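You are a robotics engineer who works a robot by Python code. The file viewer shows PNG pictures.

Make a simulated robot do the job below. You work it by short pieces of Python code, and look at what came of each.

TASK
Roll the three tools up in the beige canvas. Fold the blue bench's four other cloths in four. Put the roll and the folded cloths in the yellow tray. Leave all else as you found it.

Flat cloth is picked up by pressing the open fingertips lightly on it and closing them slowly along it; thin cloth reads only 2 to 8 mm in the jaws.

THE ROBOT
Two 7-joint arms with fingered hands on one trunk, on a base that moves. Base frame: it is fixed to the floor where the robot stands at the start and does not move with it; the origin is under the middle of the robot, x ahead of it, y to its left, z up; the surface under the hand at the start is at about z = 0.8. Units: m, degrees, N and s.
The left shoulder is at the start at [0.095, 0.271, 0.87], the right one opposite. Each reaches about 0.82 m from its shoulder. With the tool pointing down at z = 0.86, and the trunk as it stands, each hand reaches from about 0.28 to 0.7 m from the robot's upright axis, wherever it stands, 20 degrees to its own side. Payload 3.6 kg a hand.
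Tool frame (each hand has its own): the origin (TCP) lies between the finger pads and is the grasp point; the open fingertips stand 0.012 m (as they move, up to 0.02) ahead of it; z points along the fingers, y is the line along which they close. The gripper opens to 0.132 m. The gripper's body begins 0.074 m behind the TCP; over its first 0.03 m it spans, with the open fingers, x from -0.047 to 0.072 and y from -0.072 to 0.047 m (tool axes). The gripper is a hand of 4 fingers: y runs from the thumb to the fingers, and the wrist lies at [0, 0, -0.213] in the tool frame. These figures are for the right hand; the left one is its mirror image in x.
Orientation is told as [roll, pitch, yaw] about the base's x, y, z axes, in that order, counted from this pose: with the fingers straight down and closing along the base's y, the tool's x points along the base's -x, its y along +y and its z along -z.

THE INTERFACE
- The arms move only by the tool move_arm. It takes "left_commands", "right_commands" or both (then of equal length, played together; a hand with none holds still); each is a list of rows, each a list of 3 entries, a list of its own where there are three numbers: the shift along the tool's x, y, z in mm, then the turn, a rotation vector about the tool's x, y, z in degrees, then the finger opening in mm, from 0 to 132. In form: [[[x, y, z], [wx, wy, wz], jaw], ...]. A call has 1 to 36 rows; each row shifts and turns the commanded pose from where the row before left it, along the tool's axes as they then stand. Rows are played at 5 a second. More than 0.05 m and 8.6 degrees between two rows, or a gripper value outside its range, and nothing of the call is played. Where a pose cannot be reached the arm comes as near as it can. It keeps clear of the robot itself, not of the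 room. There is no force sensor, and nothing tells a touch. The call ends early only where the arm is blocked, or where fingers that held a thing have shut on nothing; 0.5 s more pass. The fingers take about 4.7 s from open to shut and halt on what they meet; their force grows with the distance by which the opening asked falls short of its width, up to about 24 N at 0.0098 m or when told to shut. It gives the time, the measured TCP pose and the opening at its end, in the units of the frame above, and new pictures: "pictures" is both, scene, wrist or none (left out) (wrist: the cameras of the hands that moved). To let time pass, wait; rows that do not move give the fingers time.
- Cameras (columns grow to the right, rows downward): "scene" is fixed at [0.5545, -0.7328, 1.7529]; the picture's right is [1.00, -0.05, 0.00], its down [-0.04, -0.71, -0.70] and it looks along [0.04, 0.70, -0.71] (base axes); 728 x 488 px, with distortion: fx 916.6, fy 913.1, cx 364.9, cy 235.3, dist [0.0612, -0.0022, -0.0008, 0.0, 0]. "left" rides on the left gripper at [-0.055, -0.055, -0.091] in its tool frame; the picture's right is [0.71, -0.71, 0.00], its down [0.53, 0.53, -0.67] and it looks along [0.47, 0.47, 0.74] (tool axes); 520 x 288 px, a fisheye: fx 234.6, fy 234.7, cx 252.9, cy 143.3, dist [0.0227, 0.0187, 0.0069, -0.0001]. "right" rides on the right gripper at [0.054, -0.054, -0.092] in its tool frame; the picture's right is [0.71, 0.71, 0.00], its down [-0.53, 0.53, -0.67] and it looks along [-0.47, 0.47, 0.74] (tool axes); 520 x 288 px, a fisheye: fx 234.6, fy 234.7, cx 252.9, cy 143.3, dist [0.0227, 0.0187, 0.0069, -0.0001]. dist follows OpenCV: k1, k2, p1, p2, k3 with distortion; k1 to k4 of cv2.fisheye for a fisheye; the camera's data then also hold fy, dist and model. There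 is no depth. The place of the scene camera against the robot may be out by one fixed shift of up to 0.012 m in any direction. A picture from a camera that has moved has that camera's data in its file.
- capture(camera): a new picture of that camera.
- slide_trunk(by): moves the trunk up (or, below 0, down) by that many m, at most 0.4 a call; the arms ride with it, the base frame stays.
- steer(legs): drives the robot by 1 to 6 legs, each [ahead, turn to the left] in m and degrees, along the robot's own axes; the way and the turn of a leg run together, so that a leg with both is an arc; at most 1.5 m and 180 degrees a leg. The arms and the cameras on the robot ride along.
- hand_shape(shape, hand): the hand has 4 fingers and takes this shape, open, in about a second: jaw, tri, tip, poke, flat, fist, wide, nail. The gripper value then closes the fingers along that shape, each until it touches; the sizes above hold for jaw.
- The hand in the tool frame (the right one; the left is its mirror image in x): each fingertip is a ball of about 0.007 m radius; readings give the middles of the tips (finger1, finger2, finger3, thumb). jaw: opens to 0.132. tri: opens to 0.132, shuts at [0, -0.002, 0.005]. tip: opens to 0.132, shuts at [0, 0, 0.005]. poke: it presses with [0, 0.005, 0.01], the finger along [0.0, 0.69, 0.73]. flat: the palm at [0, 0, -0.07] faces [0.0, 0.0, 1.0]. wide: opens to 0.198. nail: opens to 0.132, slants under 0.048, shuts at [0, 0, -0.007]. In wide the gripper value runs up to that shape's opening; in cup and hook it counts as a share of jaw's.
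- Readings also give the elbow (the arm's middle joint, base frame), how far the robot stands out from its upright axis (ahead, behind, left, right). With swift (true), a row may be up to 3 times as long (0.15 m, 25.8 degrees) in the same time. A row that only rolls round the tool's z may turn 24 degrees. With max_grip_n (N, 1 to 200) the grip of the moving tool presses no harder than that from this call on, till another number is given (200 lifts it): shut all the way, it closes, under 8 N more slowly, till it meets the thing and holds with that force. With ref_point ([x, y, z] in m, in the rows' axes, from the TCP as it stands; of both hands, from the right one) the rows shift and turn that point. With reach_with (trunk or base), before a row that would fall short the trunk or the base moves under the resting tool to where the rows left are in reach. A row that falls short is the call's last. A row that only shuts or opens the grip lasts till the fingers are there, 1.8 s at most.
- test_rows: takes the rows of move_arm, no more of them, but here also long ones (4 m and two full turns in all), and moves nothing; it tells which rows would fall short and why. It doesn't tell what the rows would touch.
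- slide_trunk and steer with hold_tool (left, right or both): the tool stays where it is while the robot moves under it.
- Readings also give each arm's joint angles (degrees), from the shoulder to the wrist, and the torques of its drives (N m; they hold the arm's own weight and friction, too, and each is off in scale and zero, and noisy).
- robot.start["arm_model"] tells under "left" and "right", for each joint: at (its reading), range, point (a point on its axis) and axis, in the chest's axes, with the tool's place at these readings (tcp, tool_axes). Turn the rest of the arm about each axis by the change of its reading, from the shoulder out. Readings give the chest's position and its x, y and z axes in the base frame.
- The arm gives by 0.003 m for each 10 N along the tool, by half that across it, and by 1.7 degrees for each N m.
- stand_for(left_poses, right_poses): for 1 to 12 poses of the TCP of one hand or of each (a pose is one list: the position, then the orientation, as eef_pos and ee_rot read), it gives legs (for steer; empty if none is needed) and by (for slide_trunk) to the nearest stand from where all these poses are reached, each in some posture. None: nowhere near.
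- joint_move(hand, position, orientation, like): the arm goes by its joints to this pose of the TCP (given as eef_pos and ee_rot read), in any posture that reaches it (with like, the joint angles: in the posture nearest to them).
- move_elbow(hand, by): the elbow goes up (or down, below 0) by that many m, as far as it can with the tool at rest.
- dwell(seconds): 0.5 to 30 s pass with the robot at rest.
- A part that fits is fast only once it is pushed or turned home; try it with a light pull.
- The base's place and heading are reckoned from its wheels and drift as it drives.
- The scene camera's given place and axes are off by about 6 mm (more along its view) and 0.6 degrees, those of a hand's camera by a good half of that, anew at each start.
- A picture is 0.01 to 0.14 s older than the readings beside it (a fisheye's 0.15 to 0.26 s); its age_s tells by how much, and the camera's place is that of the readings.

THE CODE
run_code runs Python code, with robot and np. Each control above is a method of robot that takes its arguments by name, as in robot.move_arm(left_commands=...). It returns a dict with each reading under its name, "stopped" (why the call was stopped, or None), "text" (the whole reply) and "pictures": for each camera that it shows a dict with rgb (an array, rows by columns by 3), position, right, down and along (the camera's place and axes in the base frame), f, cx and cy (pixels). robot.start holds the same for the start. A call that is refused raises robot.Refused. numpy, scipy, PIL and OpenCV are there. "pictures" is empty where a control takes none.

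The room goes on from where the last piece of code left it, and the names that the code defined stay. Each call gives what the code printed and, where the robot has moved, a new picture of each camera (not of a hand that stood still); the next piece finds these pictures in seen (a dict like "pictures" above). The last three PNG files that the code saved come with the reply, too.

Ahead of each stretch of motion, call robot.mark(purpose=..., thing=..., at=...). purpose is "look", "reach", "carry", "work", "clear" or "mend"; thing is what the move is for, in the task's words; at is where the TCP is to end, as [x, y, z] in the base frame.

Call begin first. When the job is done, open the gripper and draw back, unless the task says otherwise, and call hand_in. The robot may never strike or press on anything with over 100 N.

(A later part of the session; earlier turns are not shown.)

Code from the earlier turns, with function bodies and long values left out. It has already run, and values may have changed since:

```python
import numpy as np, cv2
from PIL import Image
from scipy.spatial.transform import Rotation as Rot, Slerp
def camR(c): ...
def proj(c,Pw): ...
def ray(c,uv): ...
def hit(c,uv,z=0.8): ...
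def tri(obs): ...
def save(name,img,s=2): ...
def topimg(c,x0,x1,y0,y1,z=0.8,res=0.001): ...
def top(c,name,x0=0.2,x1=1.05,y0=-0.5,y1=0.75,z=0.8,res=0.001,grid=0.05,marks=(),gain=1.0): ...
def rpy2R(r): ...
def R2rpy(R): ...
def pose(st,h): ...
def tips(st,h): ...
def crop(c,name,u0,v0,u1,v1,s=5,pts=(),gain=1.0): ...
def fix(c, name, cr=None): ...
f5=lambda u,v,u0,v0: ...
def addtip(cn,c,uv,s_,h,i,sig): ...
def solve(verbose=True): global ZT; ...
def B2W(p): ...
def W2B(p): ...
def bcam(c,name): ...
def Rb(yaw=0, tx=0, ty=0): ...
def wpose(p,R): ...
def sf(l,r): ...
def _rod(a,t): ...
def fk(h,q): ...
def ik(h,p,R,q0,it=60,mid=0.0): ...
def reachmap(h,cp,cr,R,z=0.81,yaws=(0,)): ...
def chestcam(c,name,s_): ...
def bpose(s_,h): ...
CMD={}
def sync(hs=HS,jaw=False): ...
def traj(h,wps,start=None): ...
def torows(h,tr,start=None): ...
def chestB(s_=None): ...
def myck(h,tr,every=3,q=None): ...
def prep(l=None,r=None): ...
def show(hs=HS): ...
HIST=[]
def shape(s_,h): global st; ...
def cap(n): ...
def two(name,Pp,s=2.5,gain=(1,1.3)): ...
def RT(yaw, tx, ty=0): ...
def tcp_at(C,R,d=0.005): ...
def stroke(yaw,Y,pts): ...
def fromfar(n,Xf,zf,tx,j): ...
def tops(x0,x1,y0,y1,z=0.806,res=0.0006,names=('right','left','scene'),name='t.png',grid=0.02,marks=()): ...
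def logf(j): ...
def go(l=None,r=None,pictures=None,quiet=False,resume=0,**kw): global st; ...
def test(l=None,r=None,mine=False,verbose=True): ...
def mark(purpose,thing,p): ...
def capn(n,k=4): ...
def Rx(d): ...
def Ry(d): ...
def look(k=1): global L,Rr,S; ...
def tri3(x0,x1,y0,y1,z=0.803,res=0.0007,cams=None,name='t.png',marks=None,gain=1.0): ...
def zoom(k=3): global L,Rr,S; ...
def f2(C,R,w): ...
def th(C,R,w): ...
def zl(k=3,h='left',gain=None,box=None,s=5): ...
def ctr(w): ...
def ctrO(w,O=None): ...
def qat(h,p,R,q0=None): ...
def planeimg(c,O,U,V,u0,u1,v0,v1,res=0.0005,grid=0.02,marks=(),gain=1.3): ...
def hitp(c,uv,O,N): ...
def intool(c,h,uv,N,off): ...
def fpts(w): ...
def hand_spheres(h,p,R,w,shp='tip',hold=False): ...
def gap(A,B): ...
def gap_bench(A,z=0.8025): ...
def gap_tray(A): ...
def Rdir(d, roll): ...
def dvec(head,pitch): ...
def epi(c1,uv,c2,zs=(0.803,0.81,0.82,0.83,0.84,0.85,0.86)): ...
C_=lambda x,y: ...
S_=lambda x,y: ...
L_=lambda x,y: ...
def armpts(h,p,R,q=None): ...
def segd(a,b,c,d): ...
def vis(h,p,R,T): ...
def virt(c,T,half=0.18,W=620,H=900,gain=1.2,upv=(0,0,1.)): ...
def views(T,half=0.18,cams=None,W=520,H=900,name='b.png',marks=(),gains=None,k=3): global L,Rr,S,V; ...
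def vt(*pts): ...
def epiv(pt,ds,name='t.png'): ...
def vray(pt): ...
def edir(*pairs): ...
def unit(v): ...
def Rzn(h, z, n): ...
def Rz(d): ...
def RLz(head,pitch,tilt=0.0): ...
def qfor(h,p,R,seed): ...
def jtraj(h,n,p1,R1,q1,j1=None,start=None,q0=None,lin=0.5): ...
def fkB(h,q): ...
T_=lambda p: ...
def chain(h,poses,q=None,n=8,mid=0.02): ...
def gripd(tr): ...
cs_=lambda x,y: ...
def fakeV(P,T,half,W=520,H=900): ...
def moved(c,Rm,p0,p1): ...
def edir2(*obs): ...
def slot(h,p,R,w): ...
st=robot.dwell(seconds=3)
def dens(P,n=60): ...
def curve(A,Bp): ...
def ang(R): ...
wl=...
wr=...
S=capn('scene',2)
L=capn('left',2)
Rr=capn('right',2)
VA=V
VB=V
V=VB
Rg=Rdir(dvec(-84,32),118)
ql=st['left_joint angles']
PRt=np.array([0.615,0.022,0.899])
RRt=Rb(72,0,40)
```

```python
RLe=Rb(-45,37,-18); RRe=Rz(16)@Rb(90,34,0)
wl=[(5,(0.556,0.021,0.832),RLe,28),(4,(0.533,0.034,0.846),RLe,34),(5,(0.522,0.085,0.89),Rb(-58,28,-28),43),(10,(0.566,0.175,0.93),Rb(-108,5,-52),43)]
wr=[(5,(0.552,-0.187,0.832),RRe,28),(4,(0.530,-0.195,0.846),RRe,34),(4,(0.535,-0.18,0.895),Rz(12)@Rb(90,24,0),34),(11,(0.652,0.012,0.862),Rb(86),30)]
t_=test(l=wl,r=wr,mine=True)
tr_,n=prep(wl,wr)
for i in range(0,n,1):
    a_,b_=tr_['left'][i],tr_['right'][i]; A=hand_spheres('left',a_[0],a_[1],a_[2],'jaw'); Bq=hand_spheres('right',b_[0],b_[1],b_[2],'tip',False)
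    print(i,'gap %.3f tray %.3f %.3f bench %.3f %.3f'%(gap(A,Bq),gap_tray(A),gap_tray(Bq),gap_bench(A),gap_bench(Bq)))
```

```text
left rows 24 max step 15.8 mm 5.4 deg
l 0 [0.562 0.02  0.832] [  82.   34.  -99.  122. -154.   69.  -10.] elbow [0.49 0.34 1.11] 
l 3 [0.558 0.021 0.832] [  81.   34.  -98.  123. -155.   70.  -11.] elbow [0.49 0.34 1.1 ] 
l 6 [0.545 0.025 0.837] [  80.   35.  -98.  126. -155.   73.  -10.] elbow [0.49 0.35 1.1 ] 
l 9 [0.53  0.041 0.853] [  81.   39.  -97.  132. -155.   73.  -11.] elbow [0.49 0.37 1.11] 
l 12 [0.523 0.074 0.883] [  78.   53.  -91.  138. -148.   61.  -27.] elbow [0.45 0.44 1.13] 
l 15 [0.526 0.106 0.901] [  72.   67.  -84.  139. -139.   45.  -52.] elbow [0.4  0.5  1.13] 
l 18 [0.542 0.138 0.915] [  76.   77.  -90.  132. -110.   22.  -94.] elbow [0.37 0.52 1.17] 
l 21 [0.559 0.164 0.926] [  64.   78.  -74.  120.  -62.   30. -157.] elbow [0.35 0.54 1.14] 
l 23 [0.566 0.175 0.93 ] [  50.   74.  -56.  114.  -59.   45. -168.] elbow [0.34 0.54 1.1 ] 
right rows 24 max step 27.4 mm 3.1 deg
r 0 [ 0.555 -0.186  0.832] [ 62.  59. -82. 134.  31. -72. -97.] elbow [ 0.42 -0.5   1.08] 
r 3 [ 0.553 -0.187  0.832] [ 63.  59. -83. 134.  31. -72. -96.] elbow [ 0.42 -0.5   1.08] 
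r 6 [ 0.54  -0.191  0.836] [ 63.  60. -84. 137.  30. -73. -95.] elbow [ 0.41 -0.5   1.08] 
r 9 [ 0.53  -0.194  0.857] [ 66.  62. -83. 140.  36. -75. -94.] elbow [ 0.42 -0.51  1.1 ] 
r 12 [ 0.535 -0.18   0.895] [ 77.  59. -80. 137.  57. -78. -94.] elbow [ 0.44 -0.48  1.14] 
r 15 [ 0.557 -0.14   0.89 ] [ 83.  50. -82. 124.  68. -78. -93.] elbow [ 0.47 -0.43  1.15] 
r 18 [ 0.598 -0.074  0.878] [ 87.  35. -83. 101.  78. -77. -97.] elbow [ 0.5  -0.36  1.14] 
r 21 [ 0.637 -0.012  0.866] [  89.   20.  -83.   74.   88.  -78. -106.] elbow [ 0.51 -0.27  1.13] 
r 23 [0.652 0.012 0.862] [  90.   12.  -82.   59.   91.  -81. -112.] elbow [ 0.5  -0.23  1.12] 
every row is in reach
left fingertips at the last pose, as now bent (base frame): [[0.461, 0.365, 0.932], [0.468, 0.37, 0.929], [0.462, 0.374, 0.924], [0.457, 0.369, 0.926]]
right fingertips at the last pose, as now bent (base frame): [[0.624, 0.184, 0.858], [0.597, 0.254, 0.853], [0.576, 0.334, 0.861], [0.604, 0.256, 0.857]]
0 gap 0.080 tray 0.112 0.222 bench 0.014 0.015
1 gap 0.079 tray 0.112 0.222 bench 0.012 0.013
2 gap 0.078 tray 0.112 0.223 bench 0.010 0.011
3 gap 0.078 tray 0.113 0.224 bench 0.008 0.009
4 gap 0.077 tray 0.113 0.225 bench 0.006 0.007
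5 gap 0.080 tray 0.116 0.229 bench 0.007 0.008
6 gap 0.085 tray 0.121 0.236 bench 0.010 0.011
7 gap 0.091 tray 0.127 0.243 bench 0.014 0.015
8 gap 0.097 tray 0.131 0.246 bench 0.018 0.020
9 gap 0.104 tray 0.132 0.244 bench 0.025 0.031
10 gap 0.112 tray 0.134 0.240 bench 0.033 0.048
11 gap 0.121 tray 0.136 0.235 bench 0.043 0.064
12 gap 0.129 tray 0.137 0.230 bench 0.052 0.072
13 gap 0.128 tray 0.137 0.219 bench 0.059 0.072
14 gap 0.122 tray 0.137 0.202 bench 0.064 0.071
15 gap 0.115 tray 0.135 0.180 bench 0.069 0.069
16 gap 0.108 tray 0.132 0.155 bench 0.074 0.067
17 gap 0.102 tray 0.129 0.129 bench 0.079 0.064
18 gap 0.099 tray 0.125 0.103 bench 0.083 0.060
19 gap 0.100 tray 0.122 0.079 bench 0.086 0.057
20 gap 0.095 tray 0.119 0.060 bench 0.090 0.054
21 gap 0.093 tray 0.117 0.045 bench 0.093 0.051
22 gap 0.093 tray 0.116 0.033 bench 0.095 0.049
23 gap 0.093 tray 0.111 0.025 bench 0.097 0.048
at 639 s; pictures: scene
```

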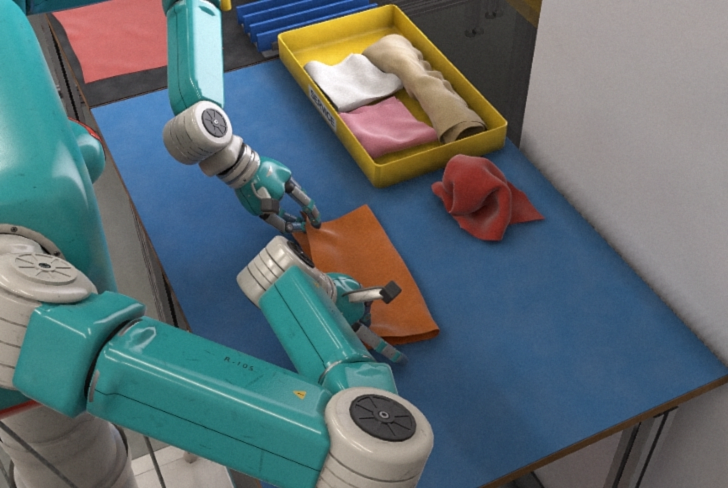

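```python
def fullL(roll,yawT):
    Rg=Rdir(dvec(-84,32),roll); y0=ang(Rg)[0]; y0=(y0-yawT+180)%360-180+yawT
    return [(5,(0.556,0.021,0.832),RLe,28),(4,(0.533,0.034,0.846),RLe,34),(5,(0.522,0.085,0.89),Rb(-45+(y0+45)*0.2,28,-28),43),(10,(0.566,0.16,0.925),Rb(y0,5,-52),43),
      (8,(0.582,0.03,0.854),Rg,40),(14,(0.615,0.075,1.095),Rb(y0+(yawT-y0)*0.5,6,-8),0),(8,(0.695,0.235,1.135),Rb(y0+(yawT-y0)*0.85,6,-3),0),(8,(0.762,0.375,1.11),Rb(yawT,3,0),0),(10,(0.762,0.22,0.945),Rb(yawT,4,6),0),(10,(0.76,0.355,0.86),Rb(yawT,5,-33),0)]
for roll,yt in ((28,-45),(-62,45)):
    print('=====',roll); tr_=traj('left',fullL(roll,yt)); t_=test(l=tr_); q=myck('left',tr_,every=8)
R_=Rdir(dvec(-84,32),-62); p_=np.array([0.582,0.03,0.854]); A=hand_spheres('left',p_,R_,42,'jaw')
camS=(A[0][-1:],np.array([0.026]))
for RR_ in (Rb(72,0,40),Rb(72,0,25),Rb(60,0,40),Rb(72,0,55),Rb(72,-12,40)):
    Bq=hand_spheres('right',PRt,RR_,11,'tip',True); print(ang(RR_),'cam gap %.3f all %.3f tray %.3f'%(gap(camS,Bq),gap(A,Bq),gap_tray(Bq)))
```

```text
===== 28
left rows 82 max step 31.0 mm 5.9 deg
left hand would fall short: row 15, 16, 17, 18, 19, 20, 21, 22, 23, 24, 25, 26, 27, 28 (row 15: joint 3, 5 at its end (1 is at the shoulder); short by 0.035 m and 7.0 degrees; another posture of the arm reaches the last pose; with reach_with the robot looks for a place from which the rows are in reach)
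left fingertips at the last pose, as now bent (base frame): [[0.58, 0.609, 0.859], [0.577, 0.616, 0.853], [0.57, 0.613, 0.855], [0.572, 0.607, 0.858]]
l 0 [0.562 0.02  0.832] [  82.   34.  -99.  122. -154.   69.  -10.] elbow [0.49 0.34 1.11] 
l 8 [0.533 0.034 0.846] [  81.   36.  -98.  130. -155.   75.   -9.] elbow [0.49 0.35 1.1 ] 
l 16 [0.53  0.114 0.905] [  71.   70.  -83.  137. -134.   38.  -64.] elbow [0.39 0.51 1.14] 
l 24 [0.569 0.154 0.922] [  47.   69.  -52.  113.  -65.   46. -168.] elbow [0.35 0.53 1.07] 
l 32 [0.584 0.03  0.857] [  46.   44.  -55.  105.  -91.   42. -152.] elbow [0.4  0.44 0.98] 
l 40 [0.599 0.05  1.009] [  83.   50.  -62.  109.  -89.   70. -104.] elbow [0.47 0.41 1.16] 
l 48 [0.639 0.119 1.116] [110.  51. -79.  87. -68.  88. -99.] elbow [0.45 0.38 1.28] 
l 56 [0.727 0.301 1.131] [ 111.   55.  -92.   58.  -67.   94. -116.] elbow [0.44 0.4  1.28] 
l 64 [0.762 0.342 1.074] [ 104.   49.  -94.   43.  -71.   93. -121.] elbow [0.47 0.38 1.25] 
l 72 [0.762 0.223 0.934] [  95.   39.  -93.   56.  -77.   78. -101.] elbow [0.49 0.34 1.19] 
l 80 [0.76  0.347 0.864] [  72.   48.  -70.   35.  -59.   77. -141.] elbow [0.46 0.42 1.1 ] 
l 81 [0.76  0.355 0.86 ] [  71.   45.  -68.   27.  -58.   80. -147.] elbow [0.46 0.41 1.09] 
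===== -62
left rows 82 max step 31.0 mm 4.8 deg
every row is in reach
left fingertips at the last pose, as now bent (base frame): [[0.577, 0.617, 0.854], [0.569, 0.613, 0.853], [0.572, 0.608, 0.859], [0.578, 0.61, 0.859]]
l 0 [0.562 0.02  0.832] [  82.   34.  -99.  122. -154.   69.  -10.] elbow [0.49 0.34 1.11] 
l 8 [0.533 0.034 0.846] [  81.   36.  -98.  130. -155.   75.   -9.] elbow [0.49 0.35 1.1 ] 
l 16 [0.53  0.114 0.905] [  68.   69.  -77.  135. -123.   43.  -33.] elbow [0.39 0.51 1.13] 
l 24 [0.569 0.154 0.922] [ 58.  73. -66. 113. -56.  38. -84.] elbow [0.36 0.53 1.11] 
l 32 [0.584 0.03  0.857] [ 62.  51. -78. 105. -76.  24. -66.] elbow [0.43 0.45 1.06] 
l 40 [0.599 0.05  1.009] [ 96.  54. -79. 109. -81.  57. -15.] elbow [0.46 0.41 1.22] 
l 48 [0.639 0.119 1.116] [114.  51. -85.  87. -65.  84. -10.] elbow [0.45 0.37 1.3 ] 
l 56 [0.727 0.301 1.131] [112.  55. -95.  58. -65.  93. -27.] elbow [0.44 0.4  1.29] 
l 64 [0.762 0.342 1.074] [105.  49. -96.  43. -69.  92. -31.] elbow [0.47 0.38 1.25] 
l 72 [0.762 0.223 0.934] [ 95.  39. -95.  56. -76.  78. -11.] elbow [0.49 0.34 1.19] 
l 80 [0.76  0.347 0.864] [ 73.  48. -74.  35. -56.  76. -52.] elbow [0.46 0.42 1.1 ] 
l 81 [0.76  0.355 0.86 ] [ 72.  46. -73.  27. -53.  79. -58.] elbow [0.46 0.41 1.09] 
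[-288.    0.   40.] cam gap 0.006 all 0.010 tray 0.076
[-288.   -0.   25.] cam gap 0.001 all 0.008 tray 0.077
[-300.    0.   40.] cam gap 0.019 all 0.010 tray 0.077
[-288.    0.   55.] cam gap 0.007 all 0.008 tray 0.075
[-288.  -12.   40.] cam gap 0.014 all 0.008 tray 0.076
at 639 s; pictures: scene
```

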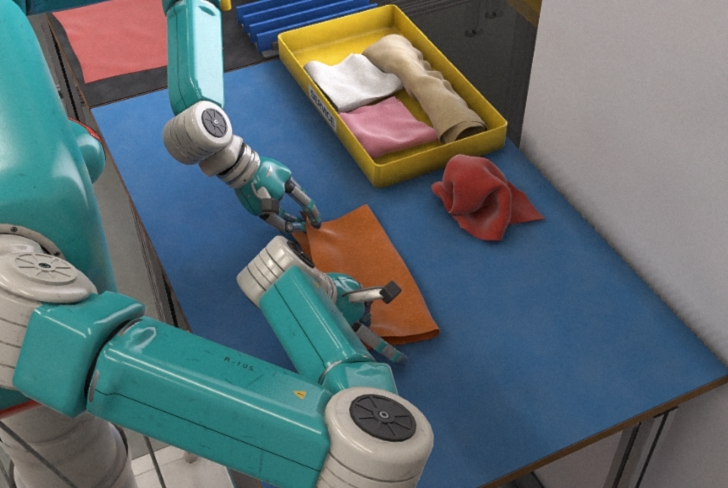

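```python
wl=[(5,(0.556,0.021,0.832),RLe,28),(4,(0.533,0.034,0.846),RLe,34),(5,(0.525,0.085,0.89),Rb(-41,28,-28),43),(10,(0.562,0.17,0.93),Rb(-25,5,-52),43)]
assert 'every row is in reach' in test(l=wl,r=wr)
tr_,n=prep(wl,wr); print(min(gap(hand_spheres('left',*tr_['left'][i],'jaw'),hand_spheres('right',*tr_['right'][i],'tip')) for i in range(n)))
mark('clear','orange cloth',wl[2][1])
go(l=tr_['left'][:12],r=tr_['right'][:12],quiet=True,max_grip_n=24)
mark('reach','orange cloth',wr[-1][1])
go(l=tr_['left'][12:],r=tr_['right'][12:])
S=capn('scene',2); L=capn('left',2); Rr=capn('right',2)
tri3(0.48,0.74,-0.26,0.10,z=0.812,res=0.0005,cams=(S,L,Rr))
```

```text
left rows 24 max step 15.8 mm 4.5 deg
right rows 24 max step 27.4 mm 3.1 deg
every row is in reach
left fingertips at the last pose, as now bent (base frame): [[0.466, 0.365, 0.93], [0.462, 0.367, 0.922], [0.455, 0.364, 0.925], [0.459, 0.36, 0.93]]
right fingertips at the last pose, as now bent (base frame): [[0.624, 0.184, 0.858], [0.597, 0.254, 0.853], [0.576, 0.334, 0.861], [0.604, 0.256, 0.857]]
0.07727665056463978
t 646.2
left p [0.563  0.1703 0.9314] err mm [1.  0.3 1.4] deg [ 0.2 -0.3 -0.2] w 0.0429 jaw q [  75.   79.  -87.  116.  -40.   32. -100.] tau [10.61, 4.07, 5.77, -1.0, 0.31, -0.13, 0.02]
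right p [0.6533 0.0107 0.8624] err mm [ 1.3 -1.3  0.4] deg [0.  0.1 0.1] w 0.0319 tip q [  85.   11.  -72.   59.   82.  -87. -112.] tau [15.98, 4.33, 4.55, 1.61, -0.15, 0.08, -0.09]
at 646 s; pictures: scene, right, left, t.png
```

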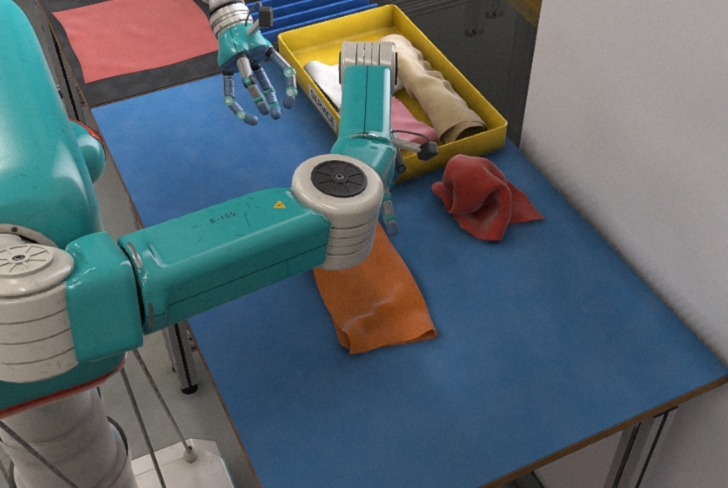

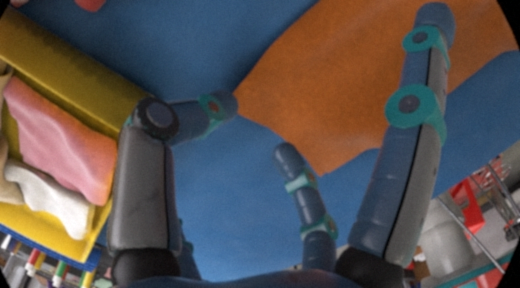

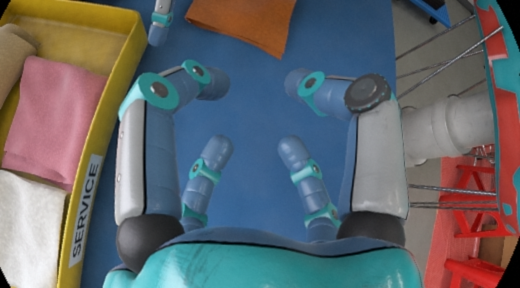

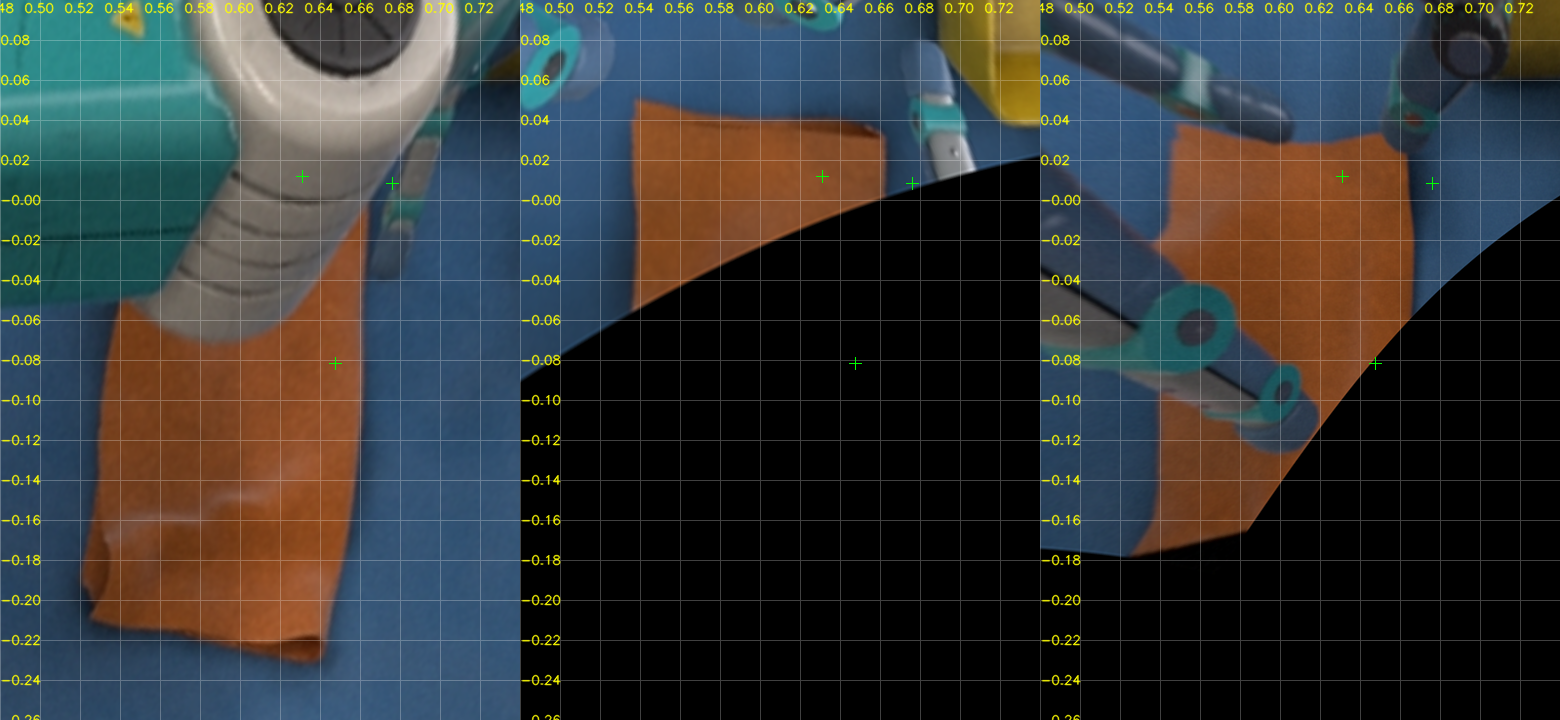

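```python
print('bight corner',tri([(L,(186,17)),(Rr,(233,100))]))
mark('reach','orange cloth',(0.651,0.016,0.815))
go(r=[(5,(0.651,0.016,0.815),Rb(86),30)],quiet=True)
go(r=[(5,(0.643,0.0165,0.8148),Rb(86),16)],max_grip_n=6)
L=capn('left',2); Rr=capn('right',2)
views((0.645,0.02,0.815),half=0.05,H=620,W=780,cams=(L,Rr),gains=(1.3,1.6))
```

```text
bight corner (array([0.6596, 0.0288, 0.8097]), [0.0013203470053744105, 0.001320484581156474])
t 649.0
right p [0.6444 0.0156 0.8144] err mm [ 1.4 -0.9 -0.4] deg [0. 0. 0.] w 0.0213 tip q [  82.    9.  -76.   58.   80.  -82. -112.] tau [15.86, 3.76, 4.67, 1.45, -0.03, -0.02, -0.16]
at 650 s; pictures: scene, right, b.png
```

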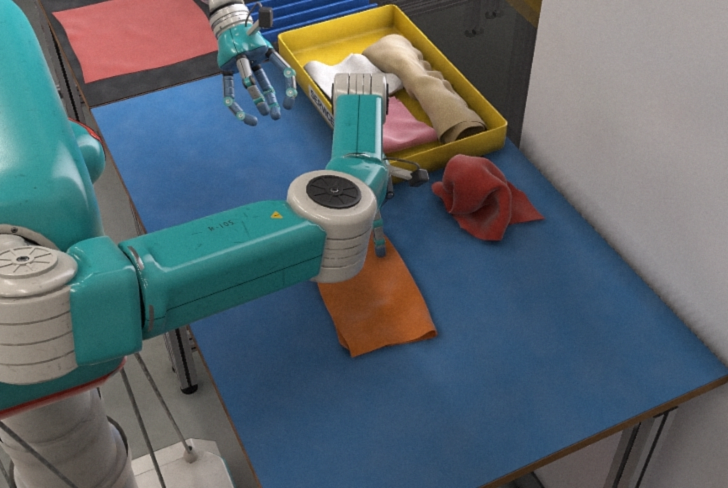

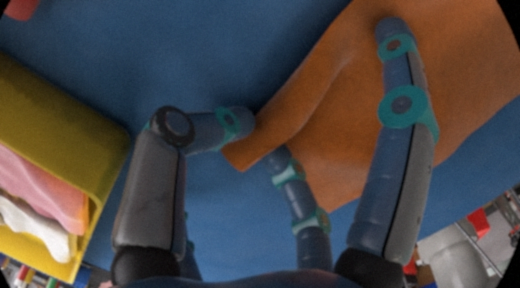

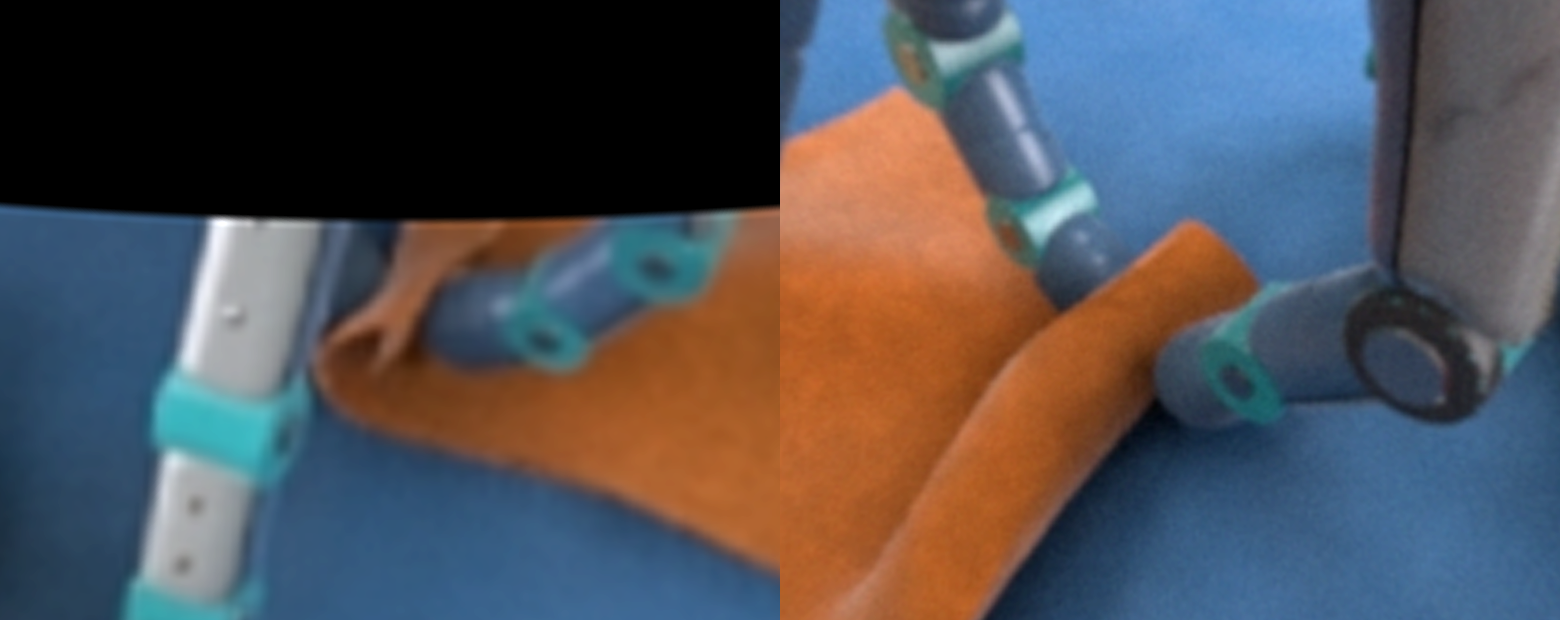

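```python
go(r=[(4,(0.640,0.0165,0.815),Rb(86),0)],max_grip_n=8)
go(r=[(1,None,None,0)],max_grip_n=24)
L=capn('left',2); Rr=capn('right',2)
views((0.64,0.02,0.815),half=0.05,H=620,W=780,cams=(L,Rr),gains=(1.3,1.6))
```

```text
t 650.5
right p [0.6422 0.0156 0.8152] err mm [ 2.2 -0.9  0.2] deg [-0.  -0.1  0.1] w 0.0136 tip q [  81.    9.  -76.   59.   80.  -82. -111.] tau [15.11, 3.63, 4.36, 1.37, 0.07, -0.05, -0.14]
t 651.2
right p [0.6423 0.0153 0.8155] err mm [ 2.3 -1.2  0.5] deg [0. 0. 0.] w 0.0121 tip q [  82.    9.  -76.   59.   80.  -82. -111.] tau [15.33, 3.25, 4.43, 1.72, 0.19, 0.04, -0.14]
at 651 s; pictures: scene, right, b.png
```

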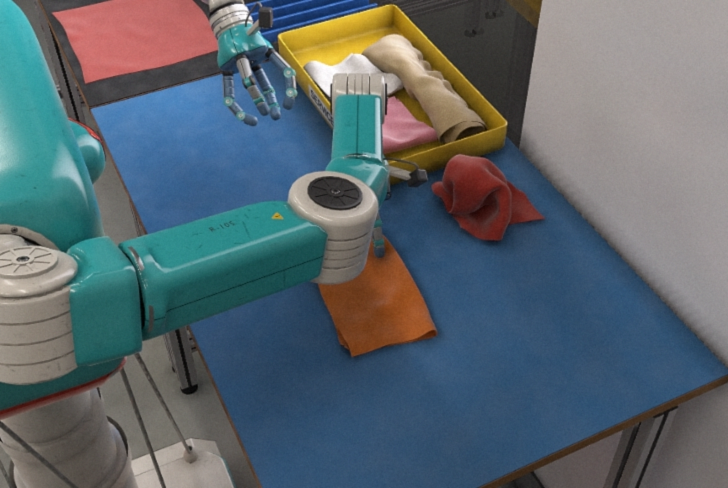

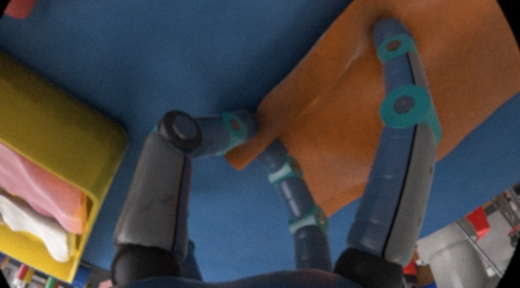

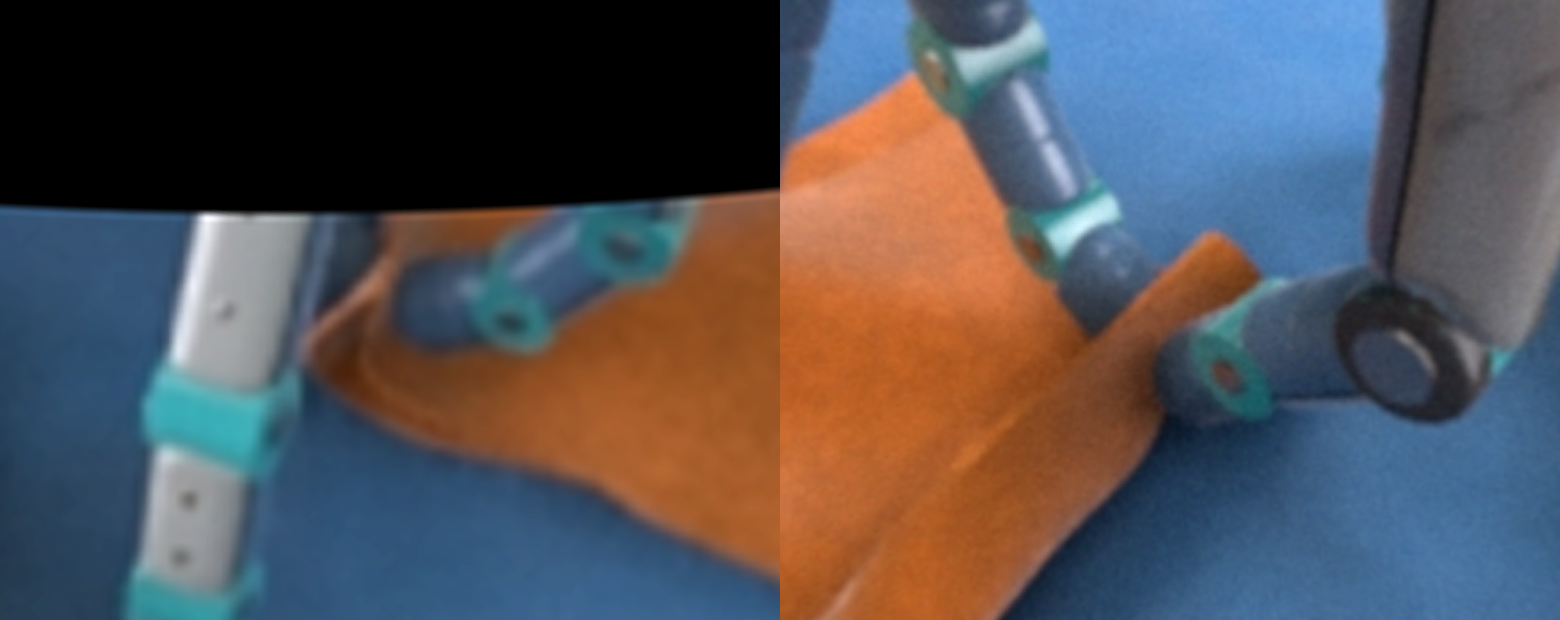

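```python
PRt=np.array([0.615,0.019,0.899]); RRt=Rb(64,0,40)
wr=[(4,(0.638,0.017,0.845),Rb(82,0,8),0),(8,PRt,RRt,0)]
wl=[(12,(0.577,0.13,0.90),Rb(-23,5,-58),43)]
assert 'every row is in reach' in test(l=wl,r=wr)
tr_,n=prep(wl,wr); print([round(gap(hand_spheres('left',*tr_['left'][i],'jaw'),hand_spheres('right',*tr_['right'][i][:2],12,'tip',True)),3) for i in range(n)],min(gap_tray(hand_spheres('right',*tr_['right'][i][:2],12,'tip',True)) for i in range(n)))
```

```text
left rows 12 max step 5.5 mm 0.6 deg
right rows 12 max step 8.8 mm 5.1 deg
every row is in reach
left fingertips at the last pose, as now bent (base frame): [[0.514, 0.338, 0.91], [0.494, 0.351, 0.878], [0.463, 0.328, 0.887], [0.483, 0.316, 0.92]]
right fingertips at the last pose, as now bent (base frame): [[0.552, 0.188, 0.853], [0.558, 0.248, 0.9], [0.575, 0.311, 0.941], [0.57, 0.25, 0.895]]
[np.float64(0.103), np.float64(0.099), np.float64(0.091), np.float64(0.085), np.float64(0.078), np.float64(0.071), np.float64(0.063), np.float64(0.056), np.float64(0.052), np.float64(0.052), np.float64(0.055), np.float64(0.058)] 0.0317291477701914
at 651 s; pictures: scene
```

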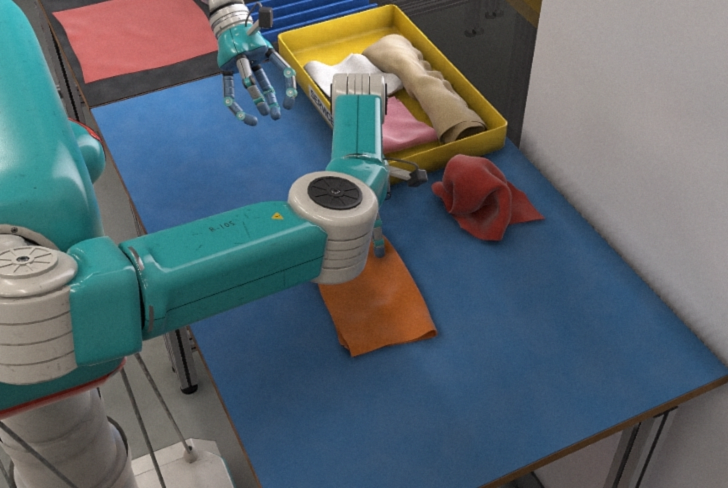

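```python
mark('work','orange cloth',PRt)
go(l=wl,r=wr)
views((0.585,0.03,0.855),half=0.08,H=750,k=2)
```

```text
t 654.3
left p [0.5775 0.1308 0.9012] err mm [0.5 0.8 1.2] deg [-0.  -0.  -0.2] w 0.0429 jaw q [  67.   70.  -83.  110.  -36.   29. -104.] tau [12.07, 4.55, 6.02, -0.37, 0.33, -0.03, 0.05]
right p [0.6174 0.0182 0.8994] err mm [ 2.4 -0.8  0.4] deg [-0.   0.1 -0.2] w 0.0121 tip q [ 64.  30. -56.  91.  86. -63. -90.] tau [15.41, 3.15, 5.53, 2.22, 0.15, 0.32, -0.16]
at 654 s; pictures: scene, right, left, b.png
```

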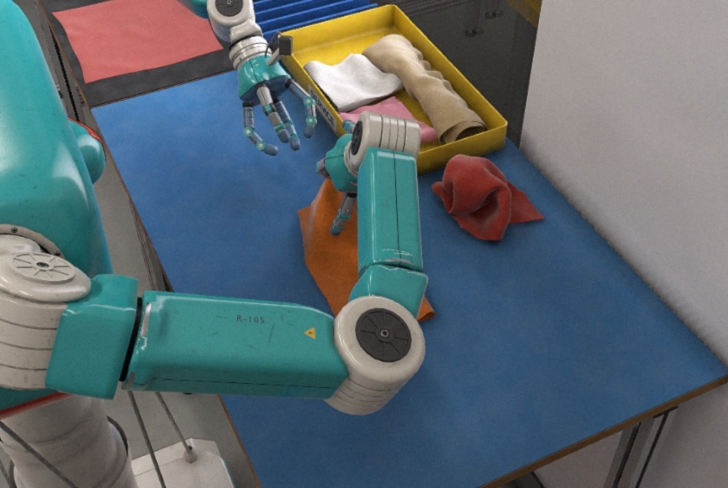

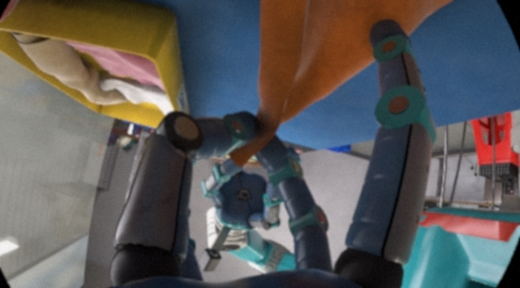

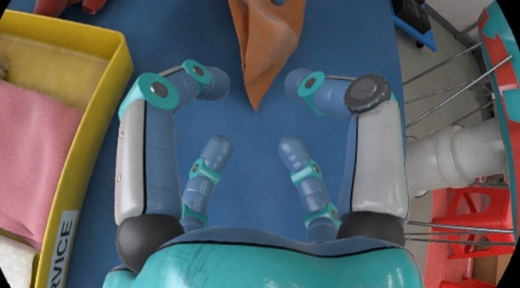

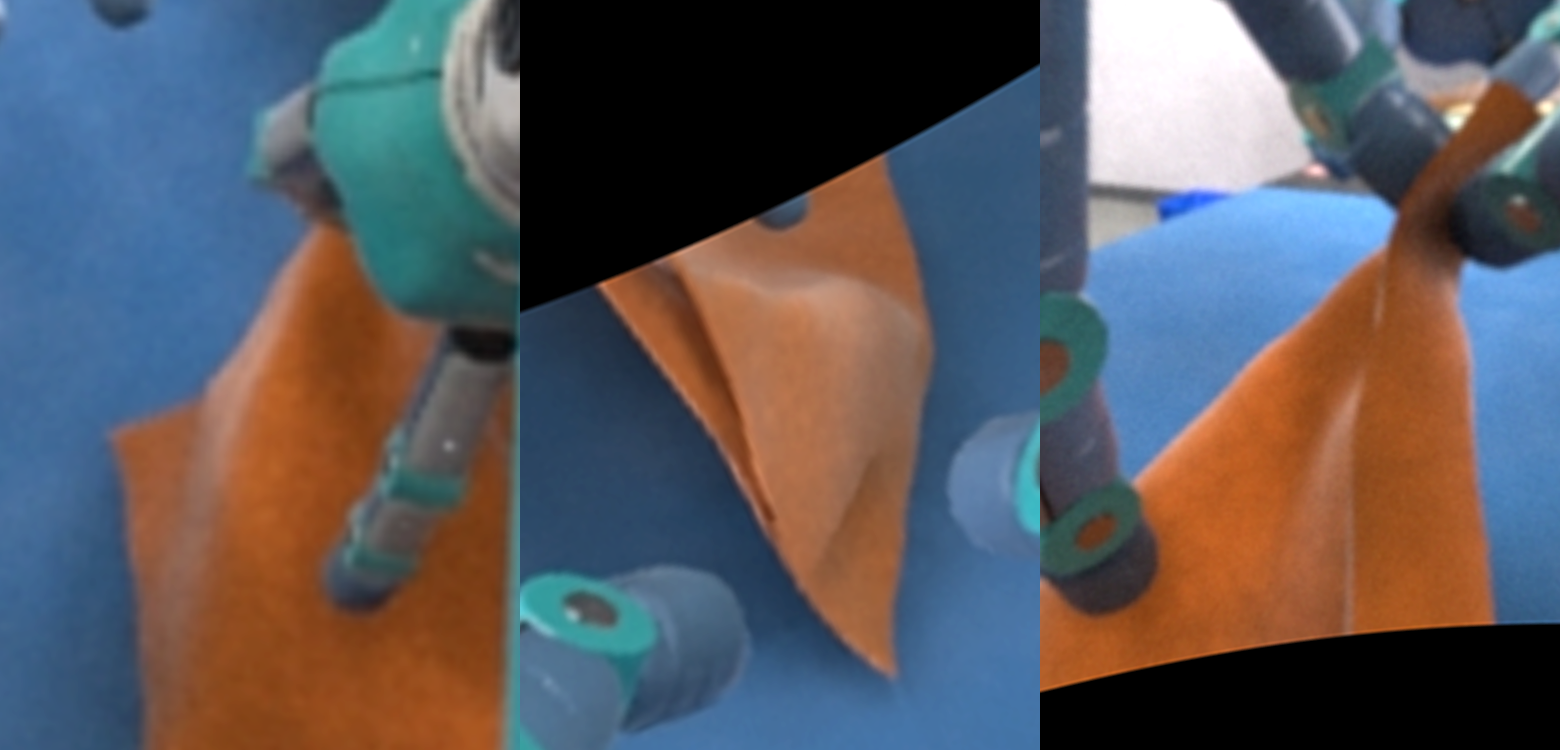

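```python
print('corner',vt((110,437),(895,680)))
print('junction',vt((205,395),(812,590)),vt((205,395),(790,560)))
for nm,pts in (('bottom',[(600,285),(690,410),(770,540),(830,625)]),('top',[(665,260),(700,320),(735,400),(772,515)])):
    for p_ in pts:
        o_,d_=vray(p_); print(nm,p_,[np.round(o_+d_*(Y-o_[1])/d_[1],3).tolist() for Y in (0.03,0.04,0.05)])
print('S ridge vs L top edge'); _=curve([(735,400),(772,515),(790,560),(812,590)],[(320,225),(280,275),(240,350),(205,395),(110,437)])
print('R silhouette vs L top edge'); _=curve([(665,260),(700,320),(735,400),(772,515)],[(1385,245),(1260,355),(1140,485)])
print('R pinch end',); pR,RRr=bpose(st,'right'); o_,d_=vray((1505,88)); n_=RRr[:,1]; print(np.round(o_+d_*((pR-o_)@n_)/(d_@n_),3))
```

```text
corner (array([0.5649, 0.0754, 0.8036]), array([0.0016, 0.0016]))
junction (array([0.5825, 0.0622, 0.8218]), array([0.0018, 0.0018])) (array([0.584 , 0.0577, 0.8257]), array([0.0012, 0.0012]))
bottom (600, 285) [[0.619, 0.03, 0.883], [0.618, 0.04, 0.892], [0.616, 0.05, 0.9]]
bottom (690, 410) [[0.605, 0.03, 0.846], [0.604, 0.04, 0.857], [0.604, 0.05, 0.868]]
bottom (770, 540) [[0.588, 0.03, 0.793], [0.588, 0.04, 0.808], [0.589, 0.05, 0.823]]
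bottom (830, 625) [[0.57, 0.03, 0.747], [0.572, 0.04, 0.765], [0.574, 0.05, 0.783]]
top (665, 260) [[0.607, 0.03, 0.888], [0.606, 0.04, 0.897], [0.605, 0.05, 0.905]]
top (700, 320) [[0.601, 0.03, 0.872], [0.601, 0.04, 0.882], [0.601, 0.05, 0.891]]
top (735, 400) [[0.595, 0.03, 0.848], [0.595, 0.04, 0.859], [0.595, 0.05, 0.87]]
top (772, 515) [[0.587, 0.03, 0.804], [0.588, 0.04, 0.818], [0.588, 0.05, 0.832]]
S ridge vs L top edge
(735, 400) (array([0.595 , 0.0459, 0.8655]), array([0., 0.]))
(772, 515) (array([0.5887, 0.0544, 0.8385]), array([0., 0.]))
(790, 560) (array([0.5853, 0.0587, 0.8279]), array([0.0001, 0.0001]))
(812, 590) (array([0.5809, 0.0621, 0.8208]), array([0.0001, 0.0001]))
R silhouette vs L top edge
(665, 260) (array([0.6052, 0.0265, 0.8861]), array([0.0017, 0.0017]))
(700, 320) (array([0.6   , 0.0401, 0.8823]), array([0.0008, 0.0008]))
(735, 400) (array([0.5946, 0.0564, 0.8776]), array([0.0007, 0.0007]))
(772, 515) (array([0.5889, 0.0771, 0.8714]), array([0.0015, 0.0015]))
R pinch end
[0.622 0.02  0.914]
at 654 s; pictures: none, as the robot has not moved
```

```python
print('L ridge vs R sil'); _=curve([(720,280),(790,290),(860,285),(915,320)],[(1385,245),(1260,355),(1140,485)])
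print('L ridge vs S'); _=curve([(720,280),(790,290),(860,285),(915,320)],[(320,225),(280,275),(240,350),(215,420),(195,520),(170,650)])
print('L valley vs S valley'); _=curve([(820,565),(845,510),(875,455),(920,390)],[(205,395),(195,470),(175,560),(150,680)])
print('L near edge'); _=curve([(900,580),(915,450),(932,350),(915,250)],[(110,437),(128,520),(140,650),(148,750)])
Image.fromarray(cv2.resize(L['rgb'][0:150,170:370],None,fx=6,fy=6,interpolation=cv2.INTER_CUBIC)).save('a.png')
```

```text
L ridge vs R sil
(720, 280) (array([0.5966, 0.0263, 0.8794]), array([0., 0.]))
(790, 290) (array([0.5813, 0.0115, 0.8625]), array([0., 0.]))
(860, 285) (array([ 0.5649, -0.0056,  0.8452]), array([0.0032, 0.0032]))
(915, 320) (array([0.5548, 0.0036, 0.8388]), array([0.0062, 0.0062]))
L ridge vs S
(720, 280) (array([0.5967, 0.0337, 0.8858]), array([0., 0.]))
(790, 290) (array([0.5825, 0.0257, 0.8752]), array([0.0001, 0.0001]))
(860, 285) (array([0.565 , 0.0077, 0.8595]), array([0., 0.]))
(915, 320) (array([ 0.5466, -0.014 ,  0.8269]), array([0.0013, 0.0013]))
L valley vs S valley
(820, 565) (array([0.5774, 0.0502, 0.8116]), array([0., 0.]))
(845, 510) (array([0.5698, 0.0362, 0.813 ]), array([0., 0.]))
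(875, 455) (array([0.5599, 0.0188, 0.8114]), array([0., 0.]))
(920, 390) (array([ 0.5454, -0.0043,  0.8099]), array([0.0014, 0.0014]))
L near edge
(900, 580) (array([0.561 , 0.0599, 0.8186]), array([0.0001, 0.0001]))
(915, 450) (array([0.5541, 0.0336, 0.831 ]), array([0., 0.]))
(932, 350) (array([0.5485, 0.0161, 0.8456]), array([0., 0.]))
(915, 250) (array([ 0.5451, -0.0094,  0.8535]), array([0.0036, 0.0036]))
at 654 s; pictures: a.png
```

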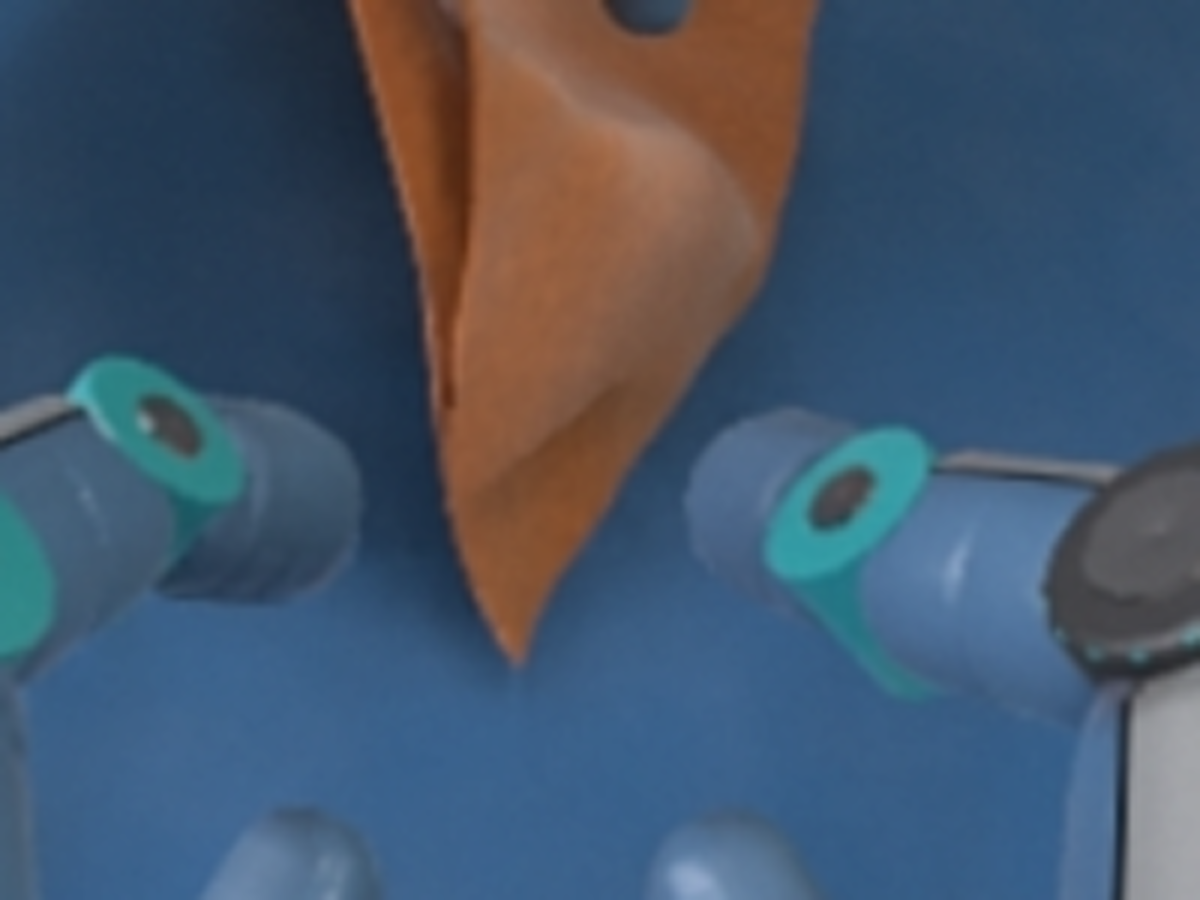

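```python
ED=unit([0.28,-0.25,0.92]); GL=np.array([0.585,0.032,0.851])
pR,RRr=bpose(st,'right'); Bq=hand_spheres('right',pR,RRr,12,'tip',True); Bq2=hand_spheres('right',pR,RRr,30,'tip',False)
print(np.round(W2B(tips(st,'right')),3))
for hd in (-90,-96,-102,-108):
  for pt in (20,26,32):
    R_=Rzn('left',dvec(hd,pt),ED); out=[]
    for w_,dp in ((44,0),(0,0)):
        A=hand_spheres('left',GL,R_,w_,'jaw'); camS=(A[0][-1:],np.array([0.026]))
        out.append('w%d: hand %.3f/%.3f cam %.3f/%.3f bench %.3f tray %.3f'%(w_,gap(A,Bq),gap(A,Bq2),gap(camS,Bq),gap(camS,Bq2),gap_bench(A),gap_tray(A)))
    print(hd,pt,ang(R_),' | '.join(out))
```

```text
[[ 0.584 -0.031  0.853]
 [ 0.612  0.021  0.9  ]
 [ 0.651  0.074  0.94 ]
 [ 0.624  0.016  0.896]]
-90 20 [-29.   0. -70.] w44: hand 0.017/0.020 cam 0.018/0.021 bench 0.007 tray 0.054 | w0: hand 0.023/0.022 cam 0.018/0.021 bench 0.019 tray 0.060
-90 26 [-28.  -0. -64.] w44: hand 0.015/0.019 cam 0.015/0.017 bench 0.013 tray 0.055 | w0: hand 0.020/0.019 cam 0.015/0.017 bench 0.024 tray 0.063
-90 32 [-28.  -0. -58.] w44: hand 0.012/0.016 cam 0.011/0.012 bench 0.017 tray 0.057 | w0: hand 0.016/0.017 cam 0.011/0.012 bench 0.029 tray 0.065
-96 20 [-33.  -7. -70.] w44: hand 0.015/0.018 cam 0.010/0.012 bench 0.007 tray 0.049 | w0: hand 0.017/0.019 cam 0.010/0.012 bench 0.019 tray 0.049
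-96 26 [-33.  -7. -64.] w44: hand 0.012/0.015 cam 0.008/0.009 bench 0.012 tray 0.053 | w0: hand 0.015/0.016 cam 0.008/0.009 bench 0.023 tray 0.055
-96 32 [-32.  -6. -58.] w44: hand 0.010/0.013 cam 0.005/0.006 bench 0.017 tray 0.055 | w0: hand 0.012/0.013 cam 0.005/0.006 bench 0.028 tray 0.058
-102 20 [-38. -15. -68.] w44: hand 0.009/0.011 cam 0.002/0.004 bench 0.006 tray 0.034 | w0: hand 0.009/0.011 cam 0.002/0.004 bench 0.018 tray 0.034
-102 26 [-37. -13. -63.] w44: hand 0.007/0.008 cam 0.000/0.001 bench 0.012 tray 0.047 | w0: hand 0.007/0.008 cam 0.000/0.001 bench 0.023 tray 0.047
-102 32 [-37. -12. -57.] w44: hand 0.005/0.006 cam -0.002/-0.001 bench 0.017 tray 0.051 | w0: hand 0.005/0.006 cam -0.002/-0.001 bench 0.028 tray 0.051
-108 20 [-42. -22. -67.] w44: hand 0.001/0.003 cam -0.006/-0.004 bench 0.006 tray 0.021 | w0: hand 0.001/0.003 cam -0.006/-0.004 bench 0.018 tray 0.021
-108 26 [-42. -20. -61.] w44: hand -0.000/0.001 cam -0.007/-0.006 bench 0.011 tray 0.039 | w0: hand -0.000/0.001 cam -0.007/-0.006 bench 0.023 tray 0.039
-108 32 [-41. -18. -55.] w44: hand -0.001/-0.001 cam -0.008/-0.008 bench 0.016 tray 0.043 | w0: hand -0.001/-0.001 cam -0.008/-0.008 bench 0.027 tray 0.043
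at 654 s; pictures: none, as the robot has not moved
```

```python
RGL=Rzn('left',dvec(-92,26),[0.15,-0.435,0.888]); print(ang(RGL))
wl=[(6,(0.597,0.078,0.866),RGL,44),(3,(0.595,0.053,0.856),RGL,44),(3,(0.586,0.032,0.852),RGL,44)]
t_=test(l=wl); tr_=traj('left',wl)
for p,R,j in tr_:
    A=hand_spheres('left',p,R,j,'jaw'); camS=(A[0][-1:],np.array([0.026])); print(np.round(p,3),'hand %.3f cam %.3f bench %.3f tray %.3f'%(gap(A,Bq),gap(camS,Bq),gap_bench(A),gap_tray(A)))
assert 'every row is in reach' in t_
mark('reach','orange cloth',wl[-1][1])
go(l=tr_[:6])
views((0.595,0.045,0.853),half=0.06,H=700,k=2,marks=[(0.595,0.049,0.853),(0.586,0.032,0.852)]+slot('left',np.array([0.595,0.053,0.857]),RGL,44))
```

```text
[-37.  -2. -64.]
left rows 12 max step 12.8 mm 2.7 deg
every row is in reach
left fingertips at the last pose, as now bent (base frame): [[0.557, 0.247, 0.866], [0.545, 0.261, 0.831], [0.509, 0.244, 0.836], [0.521, 0.231, 0.872]]
[0.58  0.124 0.896] hand 0.056 cam 0.097 bench 0.063 tray 0.078
[0.584 0.116 0.89 ] hand 0.049 cam 0.088 bench 0.057 tray 0.071
[0.588 0.107 0.884] hand 0.041 cam 0.077 bench 0.050 tray 0.063
[0.593 0.097 0.877] hand 0.033 cam 0.066 bench 0.043 tray 0.056
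[0.596 0.087 0.871] hand 0.026 cam 0.055 bench 0.036 tray 0.051
[0.597 0.078 0.866] hand 0.022 cam 0.046 bench 0.031 tray 0.048
[0.597 0.069 0.862] hand 0.021 cam 0.038 bench 0.027 tray 0.049
[0.596 0.061 0.859] hand 0.022 cam 0.031 bench 0.024 tray 0.049
[0.595 0.053 0.856] hand 0.022 cam 0.026 bench 0.021 tray 0.050
[0.592 0.045 0.854] hand 0.017 cam 0.023 bench 0.019 tray 0.053
[0.589 0.037 0.853] hand 0.014 cam 0.022 bench 0.018 tray 0.056
[0.586 0.032 0.852] hand 0.011 cam 0.022 bench 0.017 tray 0.059
t 656.1
left p [0.5977 0.0784 0.8671] err mm [0.7 0.4 1.1] deg [ 0.  -0.4 -0.1] w 0.0431 jaw q [  60.   55.  -76.   95.  -34.   37. -122.] tau [13.04, 4.23, 6.03, 0.22, 0.43, 0.07, 0.03]
at 656 s; pictures: scene, left, b.png
```

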